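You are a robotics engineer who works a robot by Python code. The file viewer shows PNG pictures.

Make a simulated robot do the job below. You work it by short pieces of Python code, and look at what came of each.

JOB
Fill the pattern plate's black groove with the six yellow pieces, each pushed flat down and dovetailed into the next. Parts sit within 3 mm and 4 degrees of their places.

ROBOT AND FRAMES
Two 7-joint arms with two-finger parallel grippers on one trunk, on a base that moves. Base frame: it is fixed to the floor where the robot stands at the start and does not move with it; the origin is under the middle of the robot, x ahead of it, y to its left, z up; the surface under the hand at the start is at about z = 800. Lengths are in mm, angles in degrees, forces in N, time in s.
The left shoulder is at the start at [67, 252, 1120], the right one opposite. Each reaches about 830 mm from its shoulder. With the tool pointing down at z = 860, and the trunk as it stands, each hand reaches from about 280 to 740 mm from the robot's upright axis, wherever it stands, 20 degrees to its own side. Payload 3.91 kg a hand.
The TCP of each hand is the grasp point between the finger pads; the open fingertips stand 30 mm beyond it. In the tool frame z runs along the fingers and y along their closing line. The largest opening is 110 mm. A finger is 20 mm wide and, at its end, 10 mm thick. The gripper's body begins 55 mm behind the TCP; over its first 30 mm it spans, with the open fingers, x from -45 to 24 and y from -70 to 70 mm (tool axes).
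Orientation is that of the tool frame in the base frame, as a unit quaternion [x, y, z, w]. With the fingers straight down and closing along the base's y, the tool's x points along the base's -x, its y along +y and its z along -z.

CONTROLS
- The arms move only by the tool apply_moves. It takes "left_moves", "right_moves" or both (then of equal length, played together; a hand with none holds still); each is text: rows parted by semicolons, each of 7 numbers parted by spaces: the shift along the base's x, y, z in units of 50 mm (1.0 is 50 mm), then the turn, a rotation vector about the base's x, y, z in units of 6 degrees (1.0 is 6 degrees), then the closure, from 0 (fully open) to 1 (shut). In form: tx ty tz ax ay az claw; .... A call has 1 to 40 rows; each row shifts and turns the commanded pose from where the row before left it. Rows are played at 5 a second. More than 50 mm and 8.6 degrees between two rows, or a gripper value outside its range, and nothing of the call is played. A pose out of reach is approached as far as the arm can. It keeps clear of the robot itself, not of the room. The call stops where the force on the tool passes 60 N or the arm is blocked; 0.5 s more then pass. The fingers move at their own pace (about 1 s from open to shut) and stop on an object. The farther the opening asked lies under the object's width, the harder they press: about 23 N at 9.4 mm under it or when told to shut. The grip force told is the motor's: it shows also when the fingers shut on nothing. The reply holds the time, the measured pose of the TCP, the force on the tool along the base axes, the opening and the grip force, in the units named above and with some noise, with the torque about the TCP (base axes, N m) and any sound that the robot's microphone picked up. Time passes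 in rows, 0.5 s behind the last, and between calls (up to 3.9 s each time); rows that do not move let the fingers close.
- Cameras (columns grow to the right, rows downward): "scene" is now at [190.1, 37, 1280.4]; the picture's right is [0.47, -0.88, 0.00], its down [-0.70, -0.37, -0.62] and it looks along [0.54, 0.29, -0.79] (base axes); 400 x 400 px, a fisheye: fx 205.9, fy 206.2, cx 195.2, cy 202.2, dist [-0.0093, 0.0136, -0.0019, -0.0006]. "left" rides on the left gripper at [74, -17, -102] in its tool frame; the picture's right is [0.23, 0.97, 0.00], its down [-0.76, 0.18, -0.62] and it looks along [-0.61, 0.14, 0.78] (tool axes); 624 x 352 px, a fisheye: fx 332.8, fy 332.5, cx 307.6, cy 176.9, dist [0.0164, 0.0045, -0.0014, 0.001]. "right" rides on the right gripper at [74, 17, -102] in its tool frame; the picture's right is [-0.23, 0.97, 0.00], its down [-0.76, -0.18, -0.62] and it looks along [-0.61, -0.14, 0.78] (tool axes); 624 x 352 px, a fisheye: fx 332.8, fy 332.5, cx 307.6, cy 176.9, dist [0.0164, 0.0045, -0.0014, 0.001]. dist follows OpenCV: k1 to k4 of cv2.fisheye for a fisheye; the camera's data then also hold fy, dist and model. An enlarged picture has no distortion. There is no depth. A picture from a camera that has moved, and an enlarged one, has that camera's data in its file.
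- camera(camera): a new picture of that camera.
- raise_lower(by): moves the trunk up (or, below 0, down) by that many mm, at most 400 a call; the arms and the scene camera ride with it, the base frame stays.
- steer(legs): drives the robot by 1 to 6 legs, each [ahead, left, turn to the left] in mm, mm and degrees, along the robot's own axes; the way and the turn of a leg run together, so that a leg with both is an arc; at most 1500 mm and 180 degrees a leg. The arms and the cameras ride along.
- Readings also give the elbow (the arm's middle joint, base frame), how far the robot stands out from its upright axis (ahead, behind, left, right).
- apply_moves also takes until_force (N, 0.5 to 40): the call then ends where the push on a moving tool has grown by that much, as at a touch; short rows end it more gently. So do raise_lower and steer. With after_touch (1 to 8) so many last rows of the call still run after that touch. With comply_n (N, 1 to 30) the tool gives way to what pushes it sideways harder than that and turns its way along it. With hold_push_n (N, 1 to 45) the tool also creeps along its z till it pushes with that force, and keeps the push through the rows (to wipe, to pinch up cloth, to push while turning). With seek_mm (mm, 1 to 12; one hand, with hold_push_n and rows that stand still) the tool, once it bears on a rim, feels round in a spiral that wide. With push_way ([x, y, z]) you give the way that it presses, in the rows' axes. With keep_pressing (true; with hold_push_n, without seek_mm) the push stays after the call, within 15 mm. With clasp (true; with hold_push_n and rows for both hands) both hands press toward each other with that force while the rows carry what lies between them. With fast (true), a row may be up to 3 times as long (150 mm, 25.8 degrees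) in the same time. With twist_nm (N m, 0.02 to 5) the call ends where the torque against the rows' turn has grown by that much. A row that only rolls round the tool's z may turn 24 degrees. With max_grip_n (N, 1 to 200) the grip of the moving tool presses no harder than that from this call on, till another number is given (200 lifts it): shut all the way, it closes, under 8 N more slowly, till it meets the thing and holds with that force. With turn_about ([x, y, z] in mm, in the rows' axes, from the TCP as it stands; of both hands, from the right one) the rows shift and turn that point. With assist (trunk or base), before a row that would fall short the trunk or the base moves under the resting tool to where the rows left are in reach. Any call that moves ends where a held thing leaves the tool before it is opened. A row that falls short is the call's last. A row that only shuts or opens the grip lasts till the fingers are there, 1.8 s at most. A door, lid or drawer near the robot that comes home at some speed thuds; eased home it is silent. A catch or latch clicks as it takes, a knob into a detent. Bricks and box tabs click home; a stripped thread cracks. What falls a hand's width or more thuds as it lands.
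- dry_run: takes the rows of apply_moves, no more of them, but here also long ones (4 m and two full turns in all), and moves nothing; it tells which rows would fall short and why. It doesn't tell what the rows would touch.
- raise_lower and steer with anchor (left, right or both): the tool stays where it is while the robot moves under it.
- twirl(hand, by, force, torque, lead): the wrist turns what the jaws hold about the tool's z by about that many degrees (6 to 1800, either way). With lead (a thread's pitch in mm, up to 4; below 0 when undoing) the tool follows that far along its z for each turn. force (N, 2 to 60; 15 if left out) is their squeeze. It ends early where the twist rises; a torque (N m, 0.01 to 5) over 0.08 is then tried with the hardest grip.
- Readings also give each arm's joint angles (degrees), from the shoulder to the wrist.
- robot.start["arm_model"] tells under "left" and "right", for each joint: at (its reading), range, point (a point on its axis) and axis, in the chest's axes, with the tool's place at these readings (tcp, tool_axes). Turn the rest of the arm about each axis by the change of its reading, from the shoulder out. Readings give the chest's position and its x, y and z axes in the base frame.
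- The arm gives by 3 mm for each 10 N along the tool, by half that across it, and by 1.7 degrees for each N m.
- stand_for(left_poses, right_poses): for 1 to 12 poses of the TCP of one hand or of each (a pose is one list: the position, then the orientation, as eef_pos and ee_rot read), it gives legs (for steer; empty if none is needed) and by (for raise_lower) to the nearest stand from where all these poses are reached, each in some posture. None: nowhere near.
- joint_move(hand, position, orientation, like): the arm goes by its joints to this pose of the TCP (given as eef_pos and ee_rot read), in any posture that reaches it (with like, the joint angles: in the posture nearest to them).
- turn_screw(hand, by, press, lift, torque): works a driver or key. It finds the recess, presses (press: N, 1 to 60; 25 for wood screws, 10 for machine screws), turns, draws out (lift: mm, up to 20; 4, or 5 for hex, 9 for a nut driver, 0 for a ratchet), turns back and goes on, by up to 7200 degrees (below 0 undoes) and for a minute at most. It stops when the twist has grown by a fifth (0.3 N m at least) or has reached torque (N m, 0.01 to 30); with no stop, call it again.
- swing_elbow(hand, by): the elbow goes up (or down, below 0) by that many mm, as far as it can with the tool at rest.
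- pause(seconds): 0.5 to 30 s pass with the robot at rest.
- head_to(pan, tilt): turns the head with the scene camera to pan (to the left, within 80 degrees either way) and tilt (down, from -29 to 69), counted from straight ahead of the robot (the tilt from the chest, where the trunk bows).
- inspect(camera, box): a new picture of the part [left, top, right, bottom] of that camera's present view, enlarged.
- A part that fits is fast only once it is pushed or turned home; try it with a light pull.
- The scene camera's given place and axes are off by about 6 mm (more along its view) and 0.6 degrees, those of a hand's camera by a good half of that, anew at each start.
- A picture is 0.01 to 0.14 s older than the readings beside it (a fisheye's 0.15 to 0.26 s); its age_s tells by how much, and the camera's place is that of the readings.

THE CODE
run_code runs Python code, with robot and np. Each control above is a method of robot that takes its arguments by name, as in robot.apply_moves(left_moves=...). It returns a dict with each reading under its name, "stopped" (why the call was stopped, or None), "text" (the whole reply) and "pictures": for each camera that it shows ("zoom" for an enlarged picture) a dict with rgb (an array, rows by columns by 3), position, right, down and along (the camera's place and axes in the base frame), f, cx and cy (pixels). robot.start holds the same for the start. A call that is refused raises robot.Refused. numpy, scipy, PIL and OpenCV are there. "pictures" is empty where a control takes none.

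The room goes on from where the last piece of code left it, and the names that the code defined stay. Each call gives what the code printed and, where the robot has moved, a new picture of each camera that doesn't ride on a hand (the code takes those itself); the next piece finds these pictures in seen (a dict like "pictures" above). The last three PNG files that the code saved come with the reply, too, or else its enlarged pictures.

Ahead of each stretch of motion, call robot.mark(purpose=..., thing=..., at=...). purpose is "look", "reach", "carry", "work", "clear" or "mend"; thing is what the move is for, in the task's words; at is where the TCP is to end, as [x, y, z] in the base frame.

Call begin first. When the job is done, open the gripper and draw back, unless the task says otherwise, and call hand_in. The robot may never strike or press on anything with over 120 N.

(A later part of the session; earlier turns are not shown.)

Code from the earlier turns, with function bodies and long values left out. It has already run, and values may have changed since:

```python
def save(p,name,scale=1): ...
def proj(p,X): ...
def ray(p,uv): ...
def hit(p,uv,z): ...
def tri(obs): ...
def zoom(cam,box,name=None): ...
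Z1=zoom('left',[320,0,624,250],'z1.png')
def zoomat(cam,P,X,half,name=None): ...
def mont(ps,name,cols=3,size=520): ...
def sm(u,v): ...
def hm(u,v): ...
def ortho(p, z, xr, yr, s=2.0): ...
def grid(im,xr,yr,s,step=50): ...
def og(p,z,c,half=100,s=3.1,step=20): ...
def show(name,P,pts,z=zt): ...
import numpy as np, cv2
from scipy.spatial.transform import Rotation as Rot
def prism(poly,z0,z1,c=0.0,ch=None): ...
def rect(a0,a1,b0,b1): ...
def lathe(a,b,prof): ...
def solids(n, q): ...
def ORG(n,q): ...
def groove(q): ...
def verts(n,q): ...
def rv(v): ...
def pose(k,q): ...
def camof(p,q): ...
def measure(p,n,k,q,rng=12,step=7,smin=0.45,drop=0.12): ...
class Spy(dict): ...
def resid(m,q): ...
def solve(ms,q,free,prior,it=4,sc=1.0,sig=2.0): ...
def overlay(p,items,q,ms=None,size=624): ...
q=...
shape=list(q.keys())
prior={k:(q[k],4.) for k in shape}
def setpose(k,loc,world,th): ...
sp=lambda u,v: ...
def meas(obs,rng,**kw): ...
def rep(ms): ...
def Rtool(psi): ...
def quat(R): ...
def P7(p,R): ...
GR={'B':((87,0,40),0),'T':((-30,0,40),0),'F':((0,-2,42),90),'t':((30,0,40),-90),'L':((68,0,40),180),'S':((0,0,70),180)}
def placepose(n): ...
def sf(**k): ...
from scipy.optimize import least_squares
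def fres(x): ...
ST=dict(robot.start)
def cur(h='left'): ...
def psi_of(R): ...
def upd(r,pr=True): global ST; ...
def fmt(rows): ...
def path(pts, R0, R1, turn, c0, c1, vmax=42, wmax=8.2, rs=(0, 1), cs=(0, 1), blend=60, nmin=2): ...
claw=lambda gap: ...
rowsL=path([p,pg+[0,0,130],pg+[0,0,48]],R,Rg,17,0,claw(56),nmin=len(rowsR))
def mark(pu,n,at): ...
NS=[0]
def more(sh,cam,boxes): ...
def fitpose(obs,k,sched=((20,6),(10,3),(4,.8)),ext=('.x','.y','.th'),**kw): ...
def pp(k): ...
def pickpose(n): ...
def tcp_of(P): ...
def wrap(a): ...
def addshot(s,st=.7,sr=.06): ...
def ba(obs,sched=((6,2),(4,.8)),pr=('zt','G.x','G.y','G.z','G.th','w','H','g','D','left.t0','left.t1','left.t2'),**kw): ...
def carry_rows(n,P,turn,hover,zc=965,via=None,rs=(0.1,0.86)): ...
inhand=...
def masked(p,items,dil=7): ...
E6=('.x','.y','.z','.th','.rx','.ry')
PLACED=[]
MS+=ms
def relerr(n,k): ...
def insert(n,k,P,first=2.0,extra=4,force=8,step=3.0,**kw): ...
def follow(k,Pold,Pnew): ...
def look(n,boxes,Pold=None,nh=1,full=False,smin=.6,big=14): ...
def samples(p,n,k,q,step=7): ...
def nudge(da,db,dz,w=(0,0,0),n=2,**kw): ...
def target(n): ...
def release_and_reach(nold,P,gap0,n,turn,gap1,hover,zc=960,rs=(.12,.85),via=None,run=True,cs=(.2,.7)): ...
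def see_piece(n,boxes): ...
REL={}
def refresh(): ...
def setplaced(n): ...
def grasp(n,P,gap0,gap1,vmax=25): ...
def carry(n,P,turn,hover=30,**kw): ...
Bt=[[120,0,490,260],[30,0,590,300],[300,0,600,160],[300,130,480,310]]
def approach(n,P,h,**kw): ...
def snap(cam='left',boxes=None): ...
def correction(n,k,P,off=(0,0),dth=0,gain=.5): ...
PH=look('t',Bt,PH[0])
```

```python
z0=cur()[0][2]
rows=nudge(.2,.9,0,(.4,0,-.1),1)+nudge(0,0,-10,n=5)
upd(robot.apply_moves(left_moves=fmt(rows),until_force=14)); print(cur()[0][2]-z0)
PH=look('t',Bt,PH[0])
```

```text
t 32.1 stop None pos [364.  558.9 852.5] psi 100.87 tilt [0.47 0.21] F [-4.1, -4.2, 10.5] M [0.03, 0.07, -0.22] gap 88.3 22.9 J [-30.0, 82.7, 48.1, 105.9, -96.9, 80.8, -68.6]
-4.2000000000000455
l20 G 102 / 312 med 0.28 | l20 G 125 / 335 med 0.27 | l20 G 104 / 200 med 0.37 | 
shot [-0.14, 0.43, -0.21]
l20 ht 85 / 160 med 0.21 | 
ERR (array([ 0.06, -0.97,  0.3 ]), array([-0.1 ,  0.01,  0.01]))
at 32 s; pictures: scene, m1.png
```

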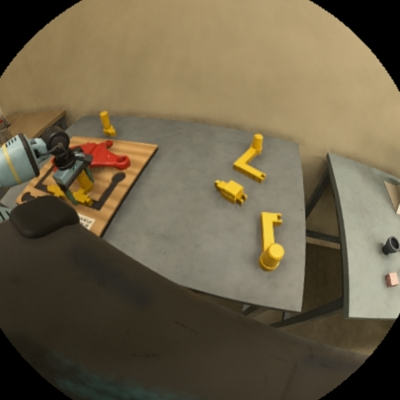

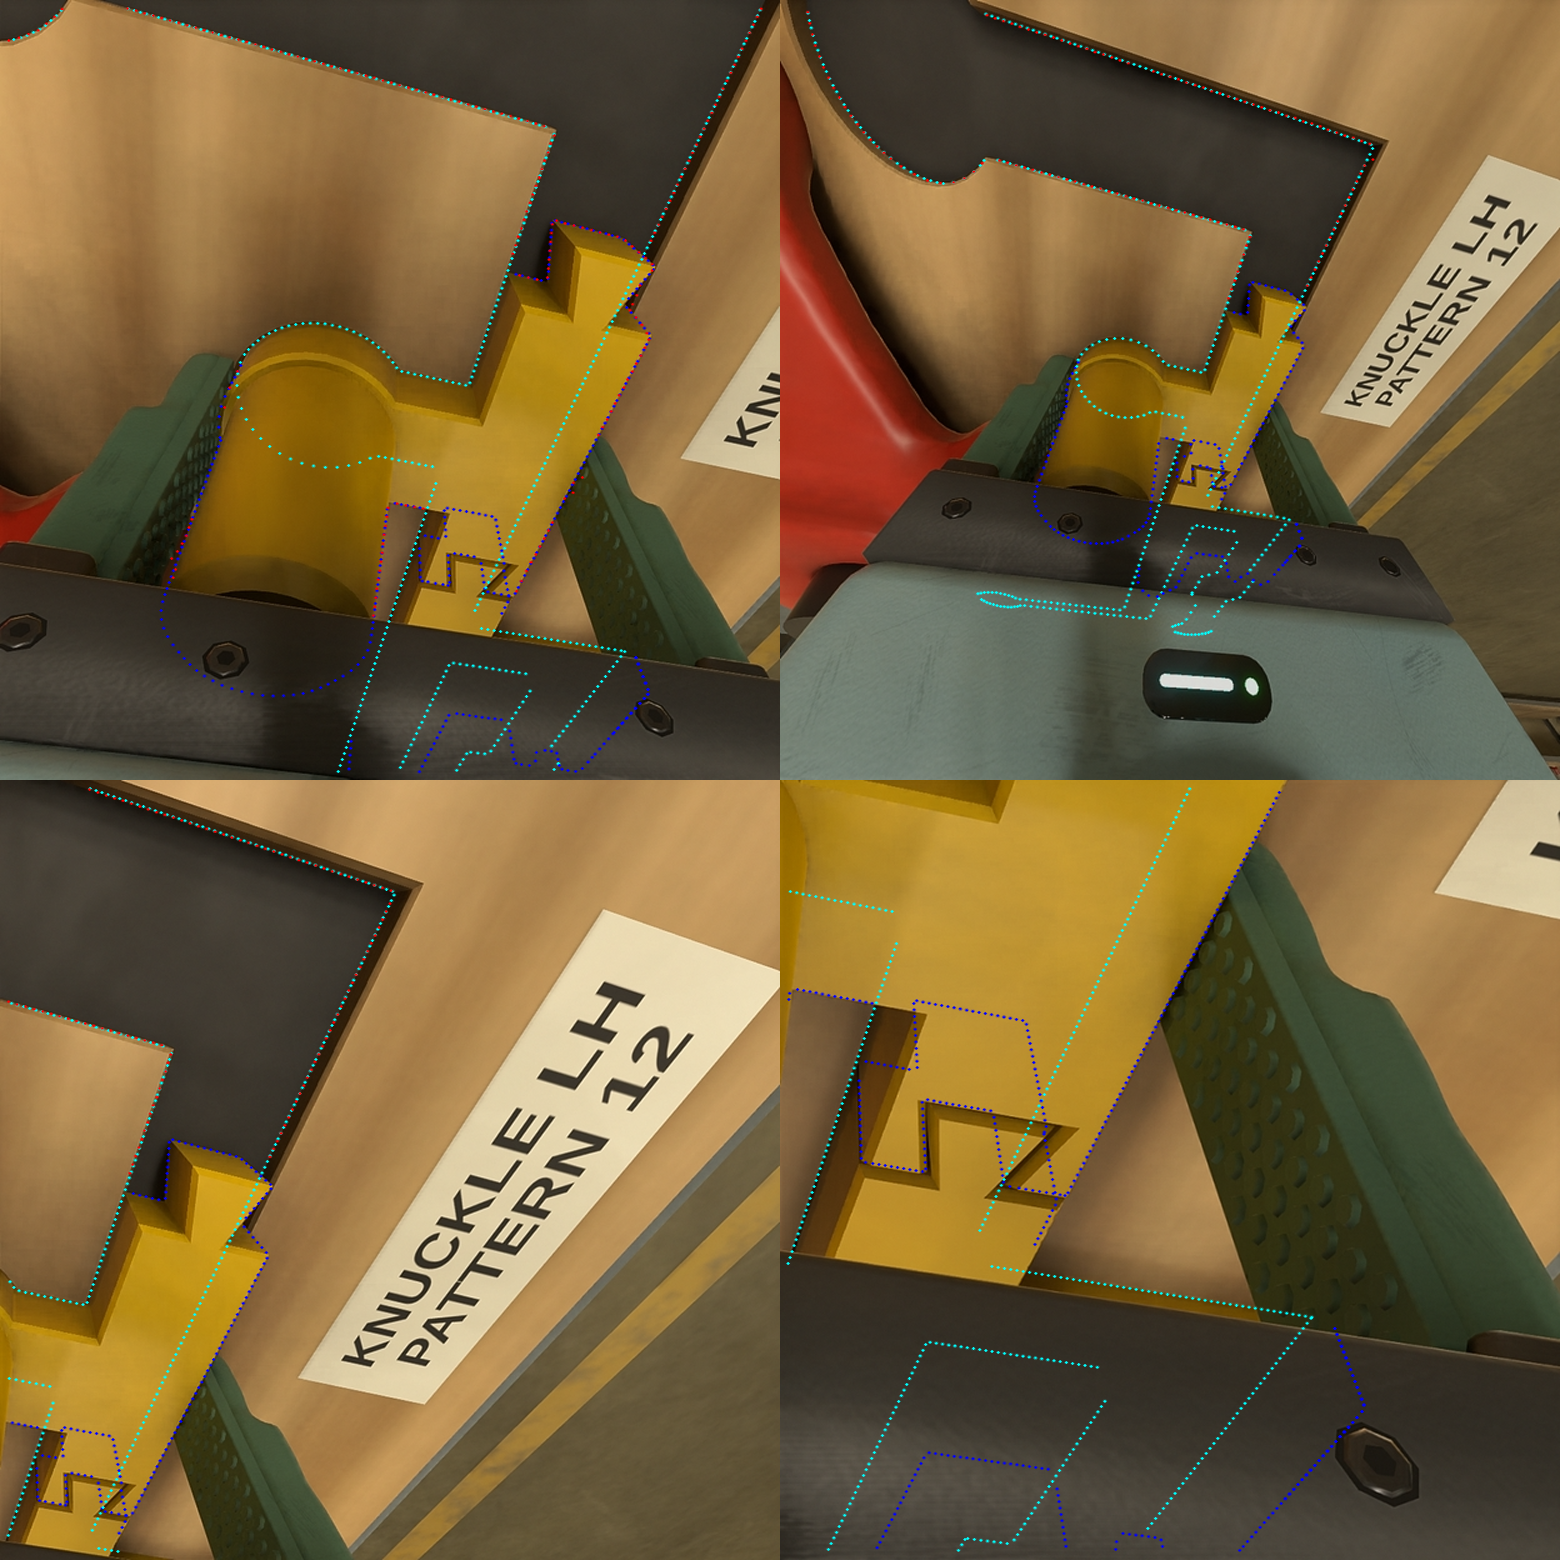

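```python
def release_and_reach(nold,P,gap0,n,turn,gap1,hover,zc=960,rs=(.12,.85),via=None,run=True,cs=(.2,.7),ease=None):
    p,R=tcp_of(P); pg,Rg=pickpose(n); turn=turn+wrap(psi_of(Rg)-psi_of(R)-turn)
    rows=path([p,[p[0],p[1],zc]]+(via or [])+[[pg[0],pg[1],max(zc-20,pg[2]+hover+30)],pg+[0,0,hover]],R,Rg,turn,claw(gap0),claw(gap1),rs=rs,cs=cs,blend=45)
    d=robot.dry_run(left_moves=fmt(rows))['text']; print(len(rows),d)
    if not d.startswith('every') or not run: return False
    mark('clear',nold,p); upd(robot.apply_moves(left_moves=fmt((ease or [])+[[0,0,0,0,0,0,claw(gap0)]])))
    setplaced(nold)
    mark('reach',n,pg); upd(robot.apply_moves(left_moves=fmt(rows))); return True
PHt=PH
GR['B']=((86,0,40),0)
if release_and_reach('t',PH[0],102,'B',100,56,45,zc=990,rs=(.16,.88),cs=(.3,.7),ease=nudge(0,0,4.5,n=1)+[[0,0,0,0,0,0,1]]):
    PP=see_piece('B',[[120,0,490,260],[200,0,440,100]])
```

```text
21 left hand would fall short: row 16, 17, 18, 19 (row 16: joint 2 at its end (1 is at the shoulder); short by 37.0 mm and 6.0 degrees; another posture of the arm reaches the last pose; with assist the robot looks for a place from which the rows are in reach)
at 32 s; pictures: scene
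```

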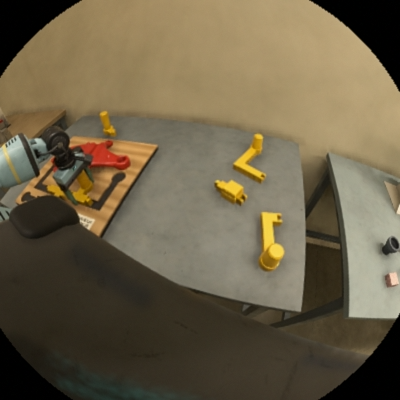

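```python
AM=robot.start['arm_model']['left']; LO,HI=np.array(AM['range']).T
def fk(j,base=None):
    R=np.eye(3); t=np.zeros(3); pts=[]
    for i in range(7):
        a=np.array(AM['axis'][i]); a=a/np.linalg.norm(a); c=np.array(AM['point'][i]); pts.append(R@c+t)
        Ri=rv(a*(j[i]-AM['at'][i])); t=t+R@(c-Ri@c); R=R@Ri
    Rc=np.array(ST['chest axes']).T; tc=np.array(ST['chest position'])
    if base is not None: Rb=rv([0,0,base[2]]); tc=Rb@tc+[base[0],base[1],0]; Rc=Rb@Rc
    return Rc@(R@np.array(AM['tcp'])+t)+tc,Rc@R@np.array(AM['tool_axes']).T,np.array(pts)@Rc.T+tc
def ik(p,R,j0,base=None,wj=.02,ez=None):
    def f(j):
        a,b,pts=fk(j,base); r=list(a-p)+list(3*Rot.from_matrix(b@R.T).as_rotvec(degrees=True))+list(wj*(j-j0))
        if ez is not None: r.append(.1*(pts[3,2]-ez))
        return r
    j0=np.clip(np.array(j0,float),LO+1,HI-1); s=least_squares(f,j0,bounds=(LO,HI)); return s.x,np.linalg.norm(s.fun[:6])
jc=np.array(ST['left_joint angles']); a,b,pts=fk(jc); print(a,psi_of(b),pts[3],ST['left_elbow'])
p,R=cur(); jup,e=ik(np.array([p[0],p[1],975]),R,jc); print('up',np.round(jup),e)
pg,Rg=pickpose('B')
for z in (840,900,960):
  for ez in (1050,1120,1200):
    j,e=ik(np.array([pg[0],pg[1],z]),Rg,[120,10,-80,80,-80,90,90],ez=ez); j2,e2=ik(np.array([pg[0],pg[1],z]),Rg,[120,10,80,80,-80,90,90],ez=ez)
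    print(z,ez,np.round(j),round(e,1),np.round(fk(j)[2][3]),'|',np.round(j2),round(e2,1))
```

```text
[364.19103522 559.27931289 852.83043727] 100.81648499490292 [  59.32073216  584.24657665 1093.27211537] [59.3, 584.0, 1092.3]
up [-21.  83.  61. 107. -91. 102. -68.] 0.0029328063075057392
840 1050 [ 106.    9.  -91.   90. -102.   87.  103.] 0.0 [ 392.  274. 1050.] | [ 106.    9.  -90.   90. -102.   88.  103.] 0.0
840 1120 [ 120.    7. -107.   90.  -89.   73.  104.] 0.0 [ 400.  263. 1120.] | [ 119.    7. -107.   90.  -89.   73.  104.] 0.0
840 1200 [ 135.   -1. -127.   90.  -70.   55.  100.] 0.0 [ 389.  222. 1199.] | [ 135.   -1. -126.   90.  -70.   55.  100.] 0.0
900 1050 [ 105.    9.  -80.   92. -103.   99.  103.] 0.0 [ 392.  272. 1050.] | [ 105.    9.  -79.   92. -103.   99.  103.] 0.0
900 1120 [119.   9. -96.  92. -90.  84. 104.] 0.0 [ 399.  275. 1120.] | [118.   9. -95.  92. -90.  85. 104.] 0.0
900 1200 [ 134.    5. -114.   92.  -74.   68.  102.] 0.0 [ 391.  254. 1199.] | [ 134.    5. -114.   92.  -74.   68.  102.] 0.0
960 1050 [ 104.    6.  -68.   92. -104.  110.  102.] 0.0 [ 393.  258. 1051.] | [ 104.    6.  -68.   92. -104.  111.  102.] 0.0
960 1120 [118.   9. -84.  92. -90.  96. 104.] 0.0 [ 399.  275. 1120.] | [117.   9. -84.  92. -91.  96. 104.] 0.0
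960 1200 [ 133.    8. -103.   92.  -76.   79.  102.] 0.0 [ 390.  270. 1200.] | [ 133.    8. -102.   92.  -76.   80.  102.] 0.0
at 32 s; pictures: none, as the robot has not moved
```

```python
jB,e=ik(pg+[0,0,85],Rg,[120,10,-80,80,-80,90,90],ez=1140); print(np.round(jB))
for s in np.linspace(0,1,11):
    a,b,pts=fk(jup+(jB-jup)*s); print(np.round(a),round(psi_of(b)),np.round(np.degrees(np.arccos(-b[2,2]))),np.round(pts[3]))
# rows only: try ways that lead the elbow under the shoulder's axis
p,R=tcp_of(PH[0])
for via,zc in (([[330,350,965]],965),([[560,480,965]],965),([[330,420,940],[380,200,920]],960),([[600,560,965],[600,200,940]],965)):
    rows=path([p,[p[0],p[1],zc]]+via+[pg+[0,0,95],pg+[0,0,45]],R,Rg,100,0,.5,rs=(.16,.88),blend=45)
    print(via,robot.dry_run(left_moves=fmt(rows))['text'][:120])
```

```text
[122.   9. -95.  93. -86.  85. 104.]
[364. 559. 975.] 101 0.0 [  62.  585. 1099.]
[352. 555. 929.] 122 8.0 [  46.  579. 1056.]
[360. 522. 881.] 142 18.0 [  51.  565. 1008.]
[387. 461. 844.] 157 28.0 [ 77. 545. 961.]
[424. 377. 828.] 167 36.0 [123. 518. 927.]
[459. 281. 835.] 172 41.0 [182. 484. 911.]
[479. 182. 859.] 173 42.0 [247. 446. 919.]
[481.  94. 888.] 174 39.0 [308. 405. 949.]
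[470.  25. 911.] 180 30.0 [ 357.  362. 1000.]
[460. -15. 921.] -171 17.0 [ 389.  318. 1066.]
code32:4: RuntimeWarning: invalid value encountered in arccos
  a,b,pts=fk(jup+(jB-jup)*s); print(np.round(a),round(psi_of(b)),np.round(np.degrees(np.arccos(-b[2,2]))),np.round(pts[3]))
[465. -25. 925.] -159 nan [ 399.  275. 1140.]
[[330, 350, 965]] left hand would fall short: row 16, 17, 18, 19, 20 (row 16: joint 2 at its end (1 is at the shoulder); short by 14.0 mm 
[[560, 480, 965]] left hand would fall short: row 18, 19, 20, 21, 22 (row 18: joint 2 at its end (1 is at the shoulder); short by 34.0 mm 
[[330, 420, 940], [380, 200, 920]] left hand would fall short: row 16, 17, 18, 19, 20 (row 16: joint 2 at its end (1 is at the shoulder); short by 13.0 mm 
[[600, 560, 965], [600, 200, 940]] left hand would fall short: row 18, 19, 20, 21, 22, 23, 25 (row 18: joint 2 at its end (1 is at the shoulder); short by
at 32 s; pictures: scene
```

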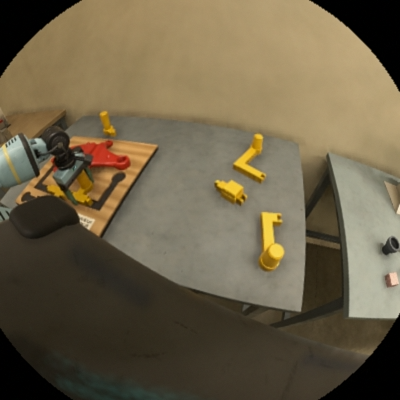

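```python
def sim(j,rows,base=None,sub=3):
    j=np.array(j,float); p,R,_=fk(j,base); out=[]
    for r in rows:
        for _ in range(sub):
            p=p+np.array(r[:3])*50/sub; R=rv(np.array(r[3:6])*6/sub)@R
            for it in range(2):
                a,b,pts=fk(j,base); e=np.r_[p-a,5*Rot.from_matrix(R@b.T).as_rotvec(degrees=True)]
                J=[]
                for i in range(7):
                    jj=j.copy(); jj[i]+=.01; a2,b2,_=fk(jj,base); J.append(np.r_[a2-a,5*Rot.from_matrix(b2@b.T).as_rotvec(degrees=True)]/.01)
                J=np.array(J).T; j=np.clip(j+J.T@np.linalg.solve(J@J.T+.01*np.eye(6),e),LO,HI)
        a,b,pts=fk(j,base); out.append((j.copy(),np.linalg.norm(a-p),pts[3],a))
    return out
o=sim(AM['at'],rowsL); print(np.round(o[-1][0]),'seen [-32,136.5,45.1,126.4,-85.4,59.2,-89.8]')
j0=[-39.0,135.1,42.9,108.5,-82.3,56.7,-94.1]; a,b,_=fk(j0)
o=sim(j0,path([a,[a[0],a[1],963],[285,637,963],[285,637,867]],b,Rtool(191),160,1,1,rs=(.1,.86),vmax=38)); print(np.round(o[-1][0]),'seen [-25.8,66,57.7,103,-103.5,94.4,3.5]')
p,R=tcp_of(PH[0])
for ez in (1092,1050,1020,990):
    j1,e=ik(*cur(),jc,ez=ez,wj=.003)
    rows=path([p,[p[0],p[1],955],[400,380,945],pg+[0,0,85],pg+[0,0,45]],R,Rg,100,0,.5,rs=(.16,.88),blend=20)
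    o=sim(j1,rows); print(ez,np.round(j1),'->',np.round(o[-1][0]),round(max(x[1] for x in o),1),'maxj6',round(max(x[0][5] for x in o)),np.round(o[-1][2]),'max dj1',np.abs(np.diff([x[0][0] for x in o])).max().round())
```

```text
[-21. 147.  30. 126. -77.  45. -93.] seen [-32,136.5,45.1,126.4,-85.4,59.2,-89.8]
[  -7.   60.   50.  102. -112.  105.   -0.] seen [-25.8,66,57.7,103,-103.5,94.4,3.5]
1092 [-29.  83.  47. 106. -97.  81. -69.] -> [-65. 147.  85. 100. -94.  85. 109.] 168.5 maxj6 97 [ 361.  407. 1104.] max dj1 6.0
1050 [  -3.   76.   28.  106. -103.   89.  -70.] -> [-64. 147.  85. 100. -93.  85. 109.] 168.2 maxj6 102 [ 361.  408. 1106.] max dj1 7.0
1020 [   6.   71.   24.  106. -107.   95.  -72.] -> [-64. 147.  85. 100. -93.  85. 109.] 168.1 maxj6 106 [ 361.  408. 1106.] max dj1 8.0
990 [  13.   65.   23.  106. -112.  101.  -74.] -> [  93.    6.  -67.   92. -116.  109.   98.] 6.8 maxj6 115 [372. 258. 987.] max dj1 21.0
at 32 s; pictures: none, as the robot has not moved
```

```python
p,R=cur(); jup,e=ik(np.array([p[0],p[1],990]),R,jc); print('up',np.round(jup),e)
for W in ([400,500,990],[410,450,990],[420,400,990]):
    jW,e=ik(np.array(W,float),Rtool(125),[120,80,-80,105,-90,100,-30],ez=1120); print(W,np.round(jW),e)
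    for s in np.linspace(0,1,7):
        a,b,pts=fk(jup+(jW-jup)*s); print('   ',np.round(a),round(psi_of(b)),np.round(np.degrees(np.arccos(min(1,-b[2,2])))),np.round(pts[3]))
```

```text
up [-20.  83.  63. 107. -91. 104. -68.] 0.00320318743232789
[400, 500, 990] [108.  88. -69. 109. -87. 100. -34.] 0.012419466751389748
    [364. 559. 990.] 101 0.0 [  65.  585. 1102.]
    [377. 540. 983.] 104 1.0 [  79.  584. 1096.]
    [388. 523. 981.] 107 2.0 [  92.  584. 1097.]
    [397. 510. 982.] 110 2.0 [ 102.  583. 1102.]
    [401. 503. 985.] 114 1.0 [ 108.  583. 1110.]
    [402. 500. 988.] 119 0.0 [ 110.  582. 1118.]
    [400. 500. 990.] 125 0.0 [ 108.  583. 1124.]
[410, 450, 990] [110.  83. -71. 113. -86. 101. -24.] 0.003709805244339399
    [364. 559. 990.] 101 0.0 [  65.  585. 1102.]
    [375. 536. 980.] 105 2.0 [  77.  584. 1092.]
    [387. 512. 975.] 108 3.0 [  92.  583. 1088.]
    [397. 490. 974.] 112 4.0 [ 107.  581. 1089.]
    [405. 471. 978.] 116 3.0 [ 120.  580. 1096.]
    [409. 457. 983.] 120 2.0 [ 130.  579. 1107.]
    [410. 450. 990.] 125 0.0 [ 135.  578. 1121.]
[420, 400, 990] [113.  77. -74. 116. -86. 101. -15.] 0.0033360800273753415
    [364. 559. 990.] 101 0.0 [  65.  585. 1102.]
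    [373. 533. 976.] 106 3.0 [  75.  584. 1087.]
    [385. 502. 967.] 110 5.0 [  92.  581. 1076.]
    [399. 469. 965.] 114 6.0 [ 113.  579. 1073.]
    [411. 438. 969.] 117 6.0 [ 136.  575. 1080.]
    [418. 413. 978.] 120 4.0 [ 156.  572. 1096.]
    [420. 400. 990.] 125 0.0 [ 169.  569. 1120.]
at 32 s; pictures: none, as the robot has not moved
```

```python
p,R=tcp_of(PH[0])
mark('clear','t',[p[0],p[1],990])
rows=nudge(0,0,4.5,n=1)+[[0,0,0,0,0,0,1]]+[[0,0,0,0,0,0,claw(103)]]+path([p+[0,0,4.5],[p[0],p[1],992]],R,Rtool(101),0,claw(103),claw(103))
upd(robot.apply_moves(left_moves=fmt(rows))); setplaced('t')
if ST['stopped'] is None:
    pg,Rg=pickpose('B'); mark('reach','B',pg)
    upd(robot.joint_move(hand='left',position=[410,450,990],orientation=[float(x) for x in quat(Rtool(125))],like=[110,83,-71,113,-86,101,-24]))
    p,R=cur(); p=p+[0,0,2]
    rows=path([p,pg+[0,0,125],pg+[0,0,45]],R,Rg,76,claw(103),claw(56),rs=(0,.8),cs=(0,.6),blend=50)
    d=robot.dry_run(left_moves=fmt(rows))['text']; print(d)
    if d.startswith('every'):
        upd(robot.apply_moves(left_moves=fmt(rows)))
        PP=see_piece('B',[[120,0,490,260],[170,0,470,100]])
```

```text
t 34.6 stop None pos [366.  559.8 984.7] psi 101.03 tilt [ 0.27 -0.22] F [-0.1, 0.7, -0.9] M [0.02, -0.01, 0.02] gap 103.2 0.0 J [-19.0, 83.0, 61.1, 106.4, -90.8, 104.2, -68.3]
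t 40.1 stop None pos [410.6 449.5 990.1] psi 124.97 tilt [ 0.05 -0.15] F [-0.4, 0.0, 0.4] M [0.0, 0.01, -0.03] gap 103.2 0.0 J [110.6, 83.2, -71.5, 113.9, -86.2, 100.3, -24.1]
every row is in reach
t 43.7 stop None pos [466.4 -24.6 883.2] psi -158.80 tilt [-0.32 -0.18] F [0.1, 0.3, -0.2] M [-0.02, -0.03, 0.0] gap 55.8 0.2 J [109.3, 9.3, -87.8, 91.9, -98.3, 90.9, 103.4]
l21 B 187 / 189 med 0.33 | l21 B 225 / 228 med 0.52 | 
was [545.64   6.09 201.12] now [546.09   6.91 201.  ]
l21 B 188 / 190 med 0.15 | l21 B 224 / 227 med 0.19 | 
zt 800.71(1.70), G.x 316.95(0.55), G.y 642.99(0.56), G.z 814.68(1.70), G.th 10.91(0.08), w 14.51(0.03), H 22.83(0.11), g 1.08(0.04), D 7.33(0.14), left.t0 -0.86(0.40), left.t1 -2.02(1.08), left.t2 -2.41(1.29), l21.t0 -0.07(0.80), l21.t1 -0.29(0.78), l21.t2 -0.76(0.39), l21.r0 -0.06(0.11), l21.r1 0.08(0.12), l21.r2 0.05(0.08)
to go [ -0.4   0.2 -44.3] 0.01
at 44 s; pictures: scene, m1.png
```

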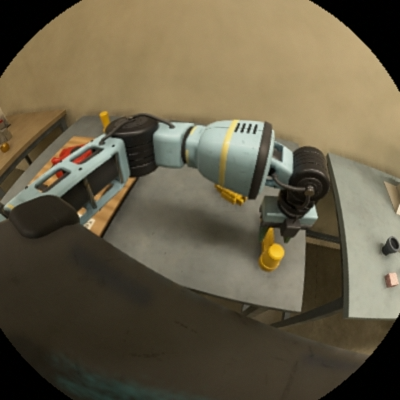

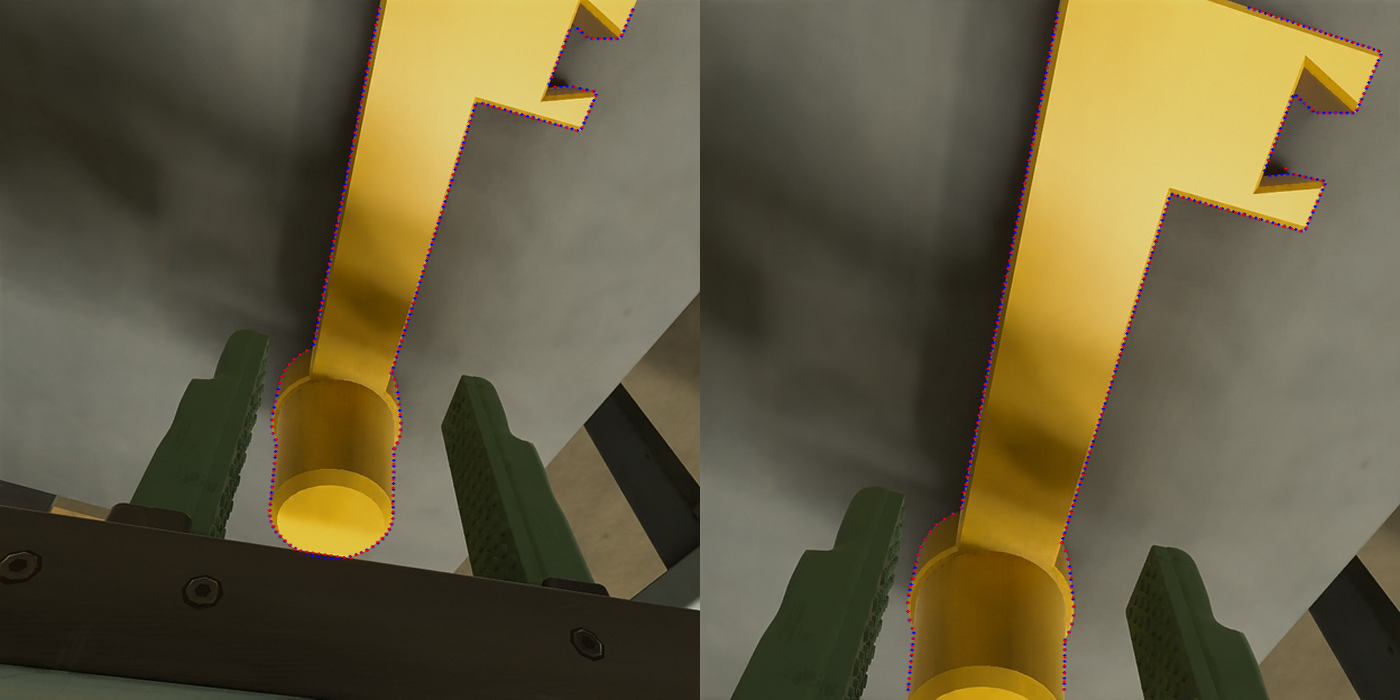

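```python
# extra plate marks (outer edge, label) as references where the groove is hidden
_verts0=verts; _samples1=samples; _measure0=measure
def ring(a0,a1,b0,b1,m):
    C=np.array(rect(a0,a1,b0,b1),float); return np.vstack([C[i]+(C[(i+1)%4]-C[i])*(np.arange(m)/m)[:,None] for i in range(4)])
def verts(n,q):
    if n=='P': P=ring(q['Pa0'],q['Pa1'],q['Pb0'],q['Pb1'],16); return np.c_[P,np.full(len(P),q['D']-q['Pc'])]
    if n=='lab': P=ring(q['la0'],q['la1'],q['lb0'],q['lb1'],4); return np.c_[P,np.full(len(P),q['D']+q['lz'])]
    return _verts0(n,q)
def samples(p,n,k,q,step=7):
    if n not in('P','lab'): return _samples1(p,n,k,q,step)
    C=camof(p,q); R,t=pose(k,q); V=verts(n,q)@R.T+t; U=proj(C,V); front=(V-C['position'])@C['along']>15; Hh,Ww=p['rgb'].shape[:2]; out=[]
    for i in range(len(V)):
        j=(i+1)%len(V)
        if not(front[i] and front[j]): continue
        e=V[j]-V[i]; N=np.array([e[1],-e[0],0]); N/=np.linalg.norm(N); v=C['position']-V[i]; s=-v@N/v[2]
        if n=='P' and not .05<s<1.3: continue
        d=U[j]-U[i]; L=np.linalg.norm(d)
        if L<2 or L>2e4: continue
        nr=np.array([d[1],-d[0]])/L; mid=(V[i]+V[j])/2
        if (proj(C,mid+N)-proj(C,mid))@nr<0: nr=-nr
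        m=max(1,int(L/step)); X=U[i]+((np.arange(m)+.5)/m)[:,None]*d
        out+=[(i,j,x,nr if n=='P' else -nr) for x in X if 6<x[0]<Ww-7 and 6<x[1]<Hh-7]
    return out
def measure(p,n,k,q,rng=12,step=7,**kw):
    if n in('P','lab'): kw=dict(smin=.36,drop=.13)
    return _measure0(p,n,k,q,rng,step,**kw)
RG,tG=pose('G',q); C=camof(Z1,q)
lab=np.array([RG.T@(hit(C,uv,tG[2]+7.5)-tG) for uv in [(86,198),(199,202),(184,250),(79,246)]]); pl=np.array([RG.T@(hit(C,uv,tG[2]+6.5)-tG) for uv in [(44,173),(586,196),(323,513),(10,505)]])
print(np.round(lab,1),np.round(pl,1))
new=dict(la0=lab[:2,0].mean(),la1=lab[2:,0].mean(),lb0=lab[[0,3],1].mean(),lb1=lab[1:3,1].mean(),Pa0=pl[:2,0].mean(),Pa1=pl[2:,0].mean(),Pb0=pl[[0,3],1].mean(),Pb1=pl[1:3,1].mean(),Pc=.8,lz=.2)
for k,v in new.items(): q[k]=v; prior[k]=(v,3 if len(k)==3 else .3); shape.append(k)
ob=[(masked(p,[('t','ht')],9),n,'G') for p in PHt[:3] for n in('P','lab')]
old=[m['p'] for m in MS if m['n']=='G' and m['p']['shot'] in('l9','l0','s0','l2')]
ob+=[(p,n,'G') for p in old for n in('P','lab')]+[(Z1,'lab','G')]
ob+=[(masked(p,[('t','ht'),('T','pT')],9),'G','G') for p in PHt[:3]]
ms=ba(ob,((8,3),(6,2),(4,.8))); MS+=ms; refresh()
print({k:round(q[k],2) for k in new})
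PH=grasp('B',PP[0],56,46)
BB=[[120,0,490,120],[30,0,590,200],[250,0,600,60],[180,80,440,280]]
if carry('B',PH[0],-190,zc=955,rs=(.08,.86)):
    PH=look('B',BB)
```

```text
[[ -87.5 -200.8    7.5]
 [ -87.9  -99.7    7.5]
 [ -47.3  -99.3    7.5]
 [ -47.3 -199.8    7.5]] [[-104.9 -240.3    6.5]
 [-104.7  240.6    6.5]
 [ 325.4  245.1    6.5]
 [ 325.3 -237.6    6.5]]
l20 G 5 / 29 med 0.08 | l20 G 27 / 27 med 0.15 | l20 G 31 / 48 med 0.12 | l20 G 74 / 74 med 0.19 | l20 G 68 / 70 med 0.12 | l20 G 152 / 152 med 0.10 | s0 G 24 / 53 med 0.07 | l2 G 33 / 33 med 0.42 | l9 G 46 / 83 med 0.06 | l9 G 34 / 34 med 0.11 | l9 G 48 / 69 med 0.20 | l9 G 35 / 35 med 0.13 | l9 G 81 / 85 med 0.04 | l9 G 40 / 40 med 0.05 | l9 G 87 / 87 med 0.16 | l0 G 33 / 33 med 0.07 | l20 G 102 / 313 med 0.19 | l20 G 124 / 335 med 0.22 | l20 G 104 / 200 med 0.35 | 
zt 800.74(1.69), G.x 317.00(0.51), G.y 642.91(0.52), G.z 814.77(1.69), G.th 10.90(0.08), w 14.51(0.03), H 22.83(0.11), g 1.03(0.04), D 7.32(0.12), left.t0 -0.74(0.37), left.t1 -2.13(1.07), left.t2 -2.43(1.29), l20.t0 -0.23(0.50), l20.t1 0.08(0.51), l20.t2 -0.12(0.34), l20.r0 0.07(0.09), l20.r1 -0.11(0.07), l20.r2 0.02(0.05)
{'la0': np.float64(-87.89), 'la1': np.float64(-47.97), 'lb0': np.float64(-199.91), 'lb1': np.float64(-100.03), 'Pa0': np.float64(-104.89), 'Pa1': np.float64(325.37), 'Pb0': np.float64(-238.94), 'Pb1': np.float64(242.87), 'Pc': np.float64(0.76), 'lz': np.float64(0.3)}
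t 45.5 stop None pos [465.1 -24.8 838.5] psi -158.80 tilt [0.11 0.02] F [-0.3, 0.6, 0.1] M [0.0, 0.01, -0.01] gap 28.8 23.0 J [105.6, 8.9, -90.8, 90.5, -102.4, 87.5, 103.1]
[-1.29760028  0.14560097  0.24918251]
29 every row is in reach
t 51.6 stop None pos [437.3 484.6 884. ] psi 10.91 tilt [ 0.03 -0.34] F [0.7, -0.2, -1.5] M [0.02, -0.01, 0.02] gap 28.8 22.5 J [102.6, 81.5, -80.5, 104.5, -93.4, 84.7, -146.2]

shot [0.0, 0.0, 0.0]
l23 hB 142 / 221 med 0.18 | 
ERR (array([-0.09,  1.39, 32.19]), array([ 1.44,  1.1 , -0.09]))
at 52 s; pictures: scene, m1.png
```

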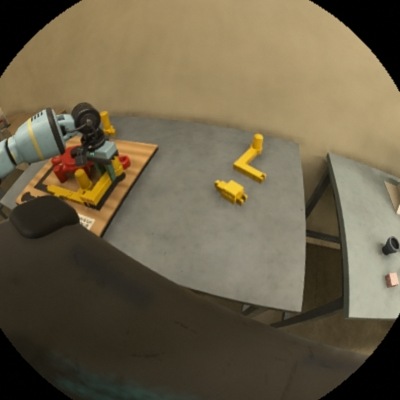

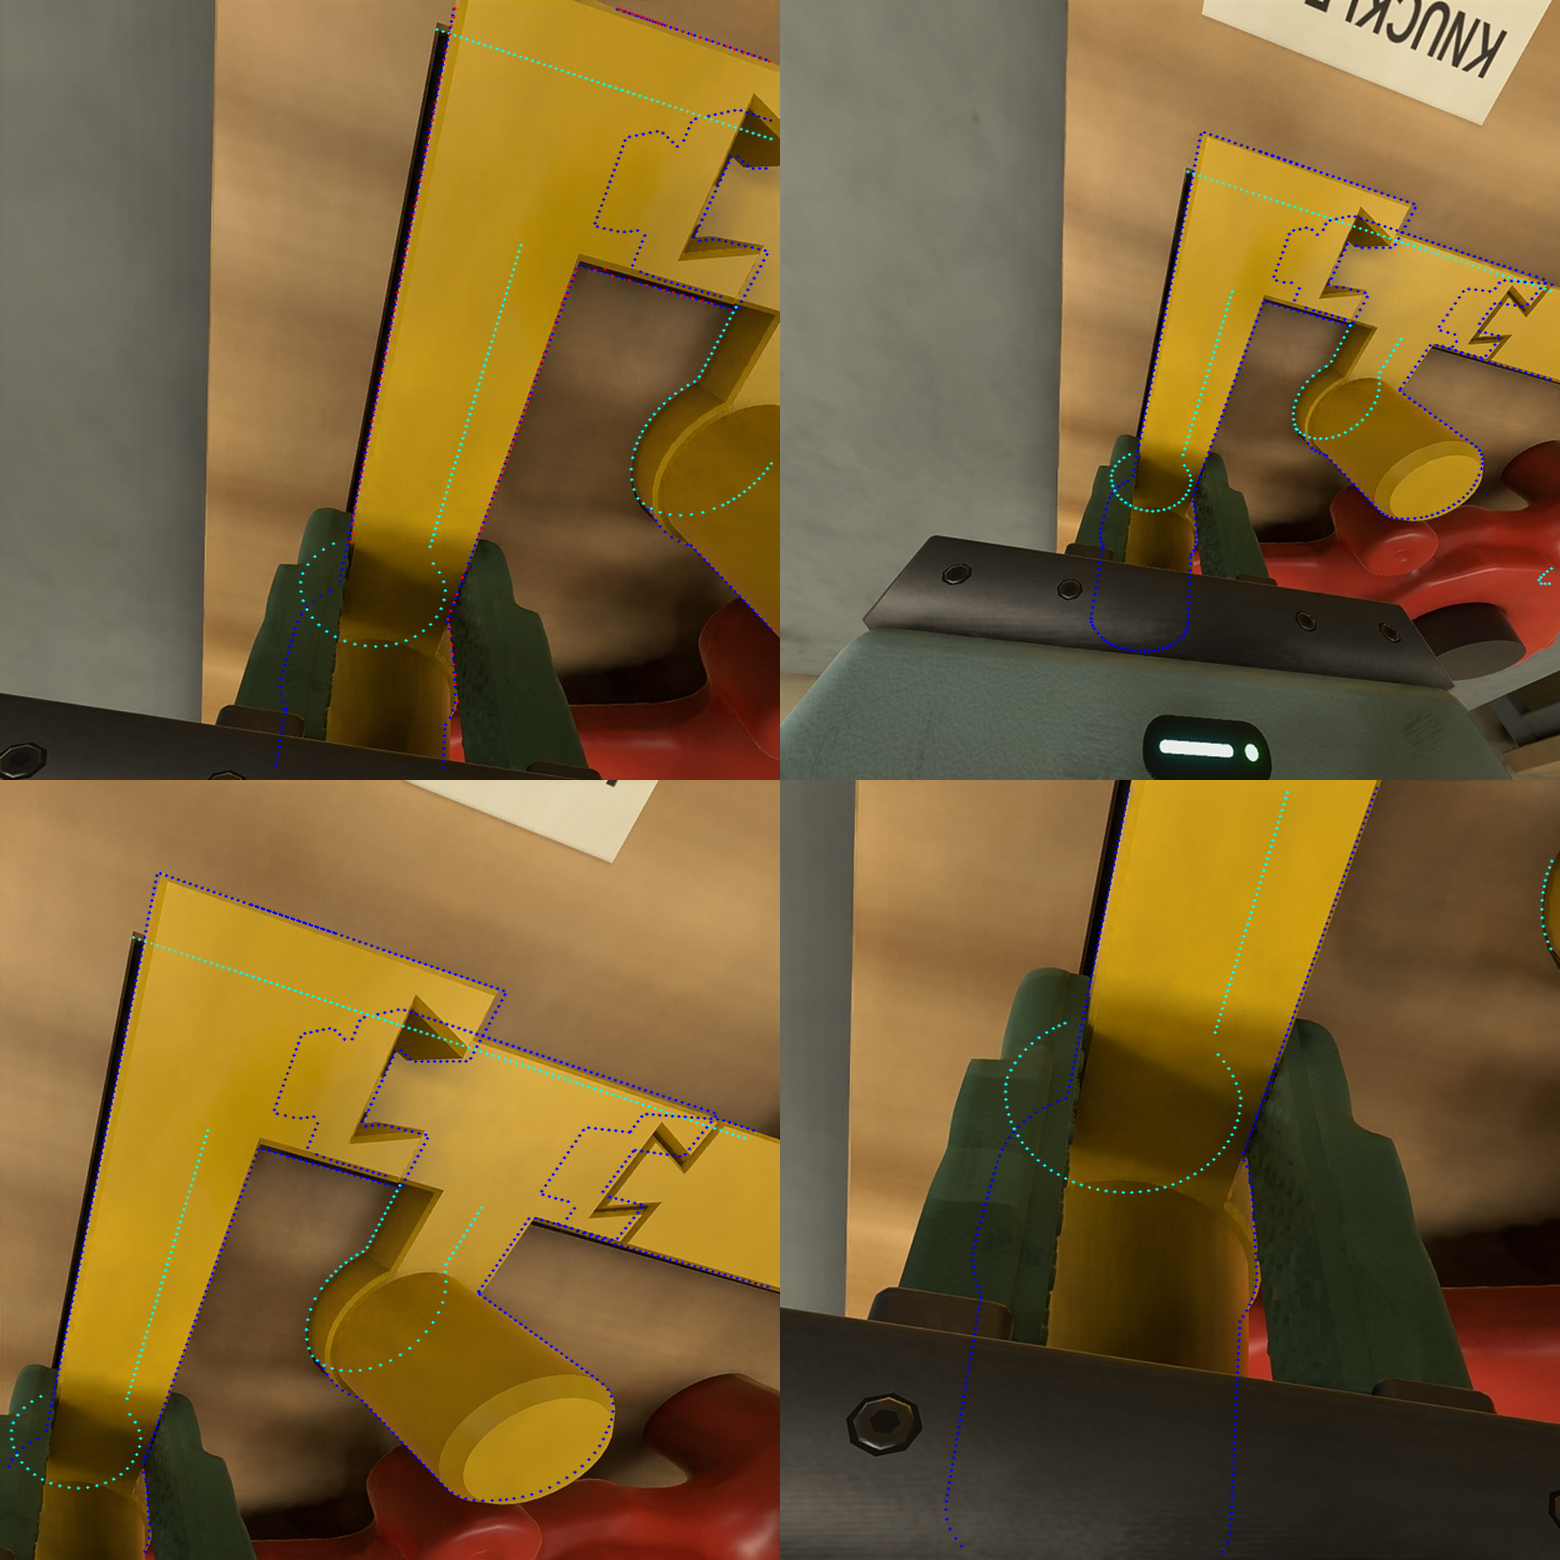

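```python
def look2(n,boxes,sboxes,Pold=None,smin=.6,sched=((12,5),(8,2),(4,.8),(3,.6)),show=4):
    PH=snap('left',boxes); SS=snap('scene',sboxes) if sboxes else []; sh=PH[0]['shot']; refresh()
    held=[]; pr=dict(prior); fr=[f'{sh}.{a}{i}' for a in 'tr' for i in range(3)]
    for i in range(3): pr[f'{sh}.t{i}']=(0,3)
    if SS: fr+=[f"{SS[0]['shot']}.{a}{i}" for a in 'tr' for i in range(3)]
    if n:
        k='h'+n; held=[(n,k)]
        inhand(n,PH[0],k) if Pold is None else follow(k,Pold,PH[0])
        fr+=[k+e for e in E6]; Rt=tcp_of(PH[0])[1]; w=Rot.from_matrix(Rt@Rtool(psi_of(Rt)).T).as_rotvec(degrees=True)
        pr[k+'.rx']=(w[0],.6); pr[k+'.ry']=(w[1],.6)
    for m,kk in PLACED:
        for e,s in(('.x',.6),('.y',.6),('.th',.3)): fr.append(kk+e); pr[kk+e]=(q[kk+e],s)
    allp=held+PLACED
    for rng,sc in sched:
        ms=[]
        for p in PH+SS:
            r_=rng if p['cam']=='left' else max(3,rng//2)
            pm=masked(p,allp,6); ms+=meas([(pm,x,'G') for x in('G','P','lab')],r_)
            for it in allp: ms+=meas([(masked(p,[o for o in allp if o!=it],3),)+it],r_,smin=smin,drop=.1)
        sd=solve(ms,q,fr,pr,2,sc)
    for cam in('left','scene'):
        print(cam,end=': ')
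        for x in['G','P','lab']+[a for a,b in allp]:
            r=[resid(m,q) for m in ms if m['n']==x and m['p']['cam']==cam]
            if r: r=np.concatenate(r); print(x,len(r),'%.2f'%np.median(abs(r)),end=' | ')
        print()
    print('shot',[round(float(q[f]),2) for f in fr[:12 if SS else 6]])
    for m,kk in PLACED:
        e,w=relerr(m,kk); REL[m]=(e[0],e[1],w[2]); print(m,e[:2],w[2],'sd %.2f'%sd[kk+'.x'],end='; ')
    if n: print('\nERR',relerr(n,k),'sd',[round(float(sd[k+e]),2) for e in E6])
    mont([overlay(p,allp+[(x,'G') for x in('G','P','lab')],q,[dict(m,p=p) for m in ms if m['p']['rgb'] is p['rgb']],size=700) for p in (PH[:show-len(SS[:1])]+SS[:1])],'m1.png',2,700)
    return PH
BB=[[250,0,600,60],[30,0,590,100],[180,60,440,260]]; SB=[[68,155,134,221],[40,160,106,226]]
PH=look2('B',BB,SB)
```

```text
left: P 129 0.12 | lab 84 0.12 | B 360 0.25 | T 30 0.14 | t 126 0.24 | 
scene: G 97 0.33 | lab 42 0.38 | B 67 0.36 | T 29 0.13 | t 69 0.24 | 
shot [-0.55, -0.4, -0.11, -0.06, 0.07, 0.02, -0.04, -1.03, -0.31, 0.06, 0.06, -0.02]
T [ 0.06 -0.3 ] -0.09 sd 0.19; t [-0.2  -0.51] -0.1 sd 0.12; 
ERR (array([-0.94,  0.93, 32.08]), array([ 0.08, -0.2 , -0.14])) sd [0.14, 0.13, 0.34, 0.08, 0.3, 0.27]
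at 52 s; pictures: m1.png
```

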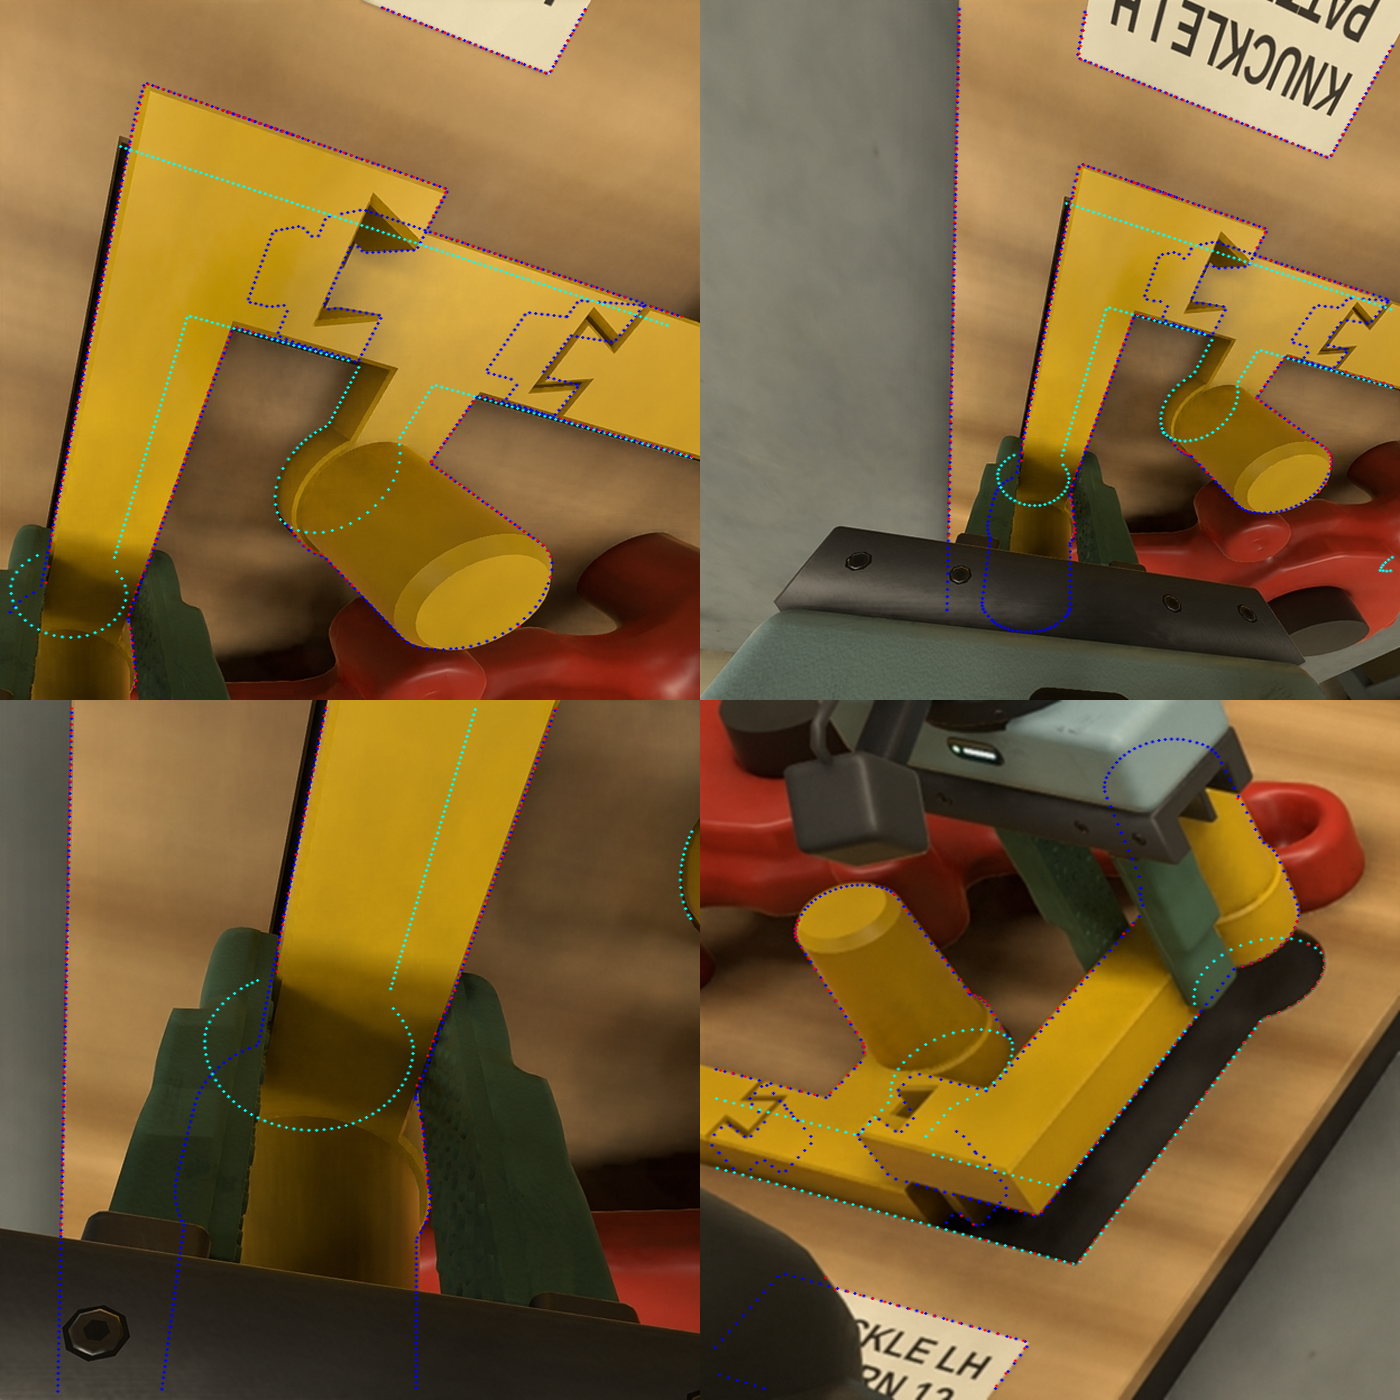

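```python
approach('B',PH[0],26,off=(-.1,-.4))
PH=look2('B',BB,SB,PH[0])
e,w=relerr('B','hB')
if abs(e[0]+.1)<.9 and abs(e[1]+.4)<.9:
    insert('B','hB',PH[0],first=1.0,extra=5,force=12,step=3.5,off=(-.1,-.3))
    PH=look2('B',BB,SB,PH[0])
```

```text
t 52.5 stop None pos [437.3 483.  877.8] psi 10.91 tilt [-0.08 -0.35] F [0.4, -0.3, -1.7] M [0.0, -0.01, -0.02] gap 28.8 23.0 J [102.0, 81.1, -80.8, 104.3, -93.7, 84.0, -146.0]
left: P 132 0.12 | lab 79 0.11 | B 354 0.27 | T 22 0.10 | t 139 0.21 | 
scene: G 86 0.37 | lab 42 0.32 | B 73 0.27 | T 29 0.14 | t 84 0.33 | 
shot [-0.65, 1.46, 1.6, -0.05, -0.01, 0.02, -0.03, -0.84, -0.38, 0.06, 0.07, -0.01]
T [ 0.05 -0.34] -0.14 sd 0.20; t [-0.22 -0.5 ] -0.19 sd 0.11; 
ERR (array([-0.94, -0.45, 26.16]), array([ 0.07,  0.02, -0.11])) sd [0.13, 0.13, 0.33, 0.08, 0.31, 0.27]
t 55.4 stop stopped in row 11 (left hand): the force on the tool changed by as much as was asked; the commanded pose now lies on the row's line, as far along as the tool got pos [438.8 483.3 853. ] psi 10.91 tilt [-0.1  -0.13] F [-1.1, 1.2, 1.3] M [0.09, -0.08, 0.03] gap 28.8 23.0 J [103.4, 80.4, -86.4, 103.3, -94.8, 79.9, -145.8]
wanted dz -26.2 got -24.8
left: P 127 0.11 | lab 28 0.09 | B 251 0.32 | T 8 2.13 | t 150 0.18 | 
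scene: G 46 0.37 | lab 42 0.20 | B 35 0.33 | T 29 0.10 | t 63 0.27 | 
shot [0.44, -0.1, -0.47, -0.04, -0.03, -0.02, 0.02, -0.38, -0.11, 0.01, 0.01, -0.01]
T [ 0.09 -0.31] -0.17 sd 0.27; t [-0.37 -0.36] -0.29 sd 0.13; 
ERR (array([ 0.15, -0.65,  0.48]), array([-0.01, -0.07, -0.05])) sd [0.15, 0.29, 0.48, 0.12, 0.44, 0.34]
at 55 s; pictures: scene, m1.png
```

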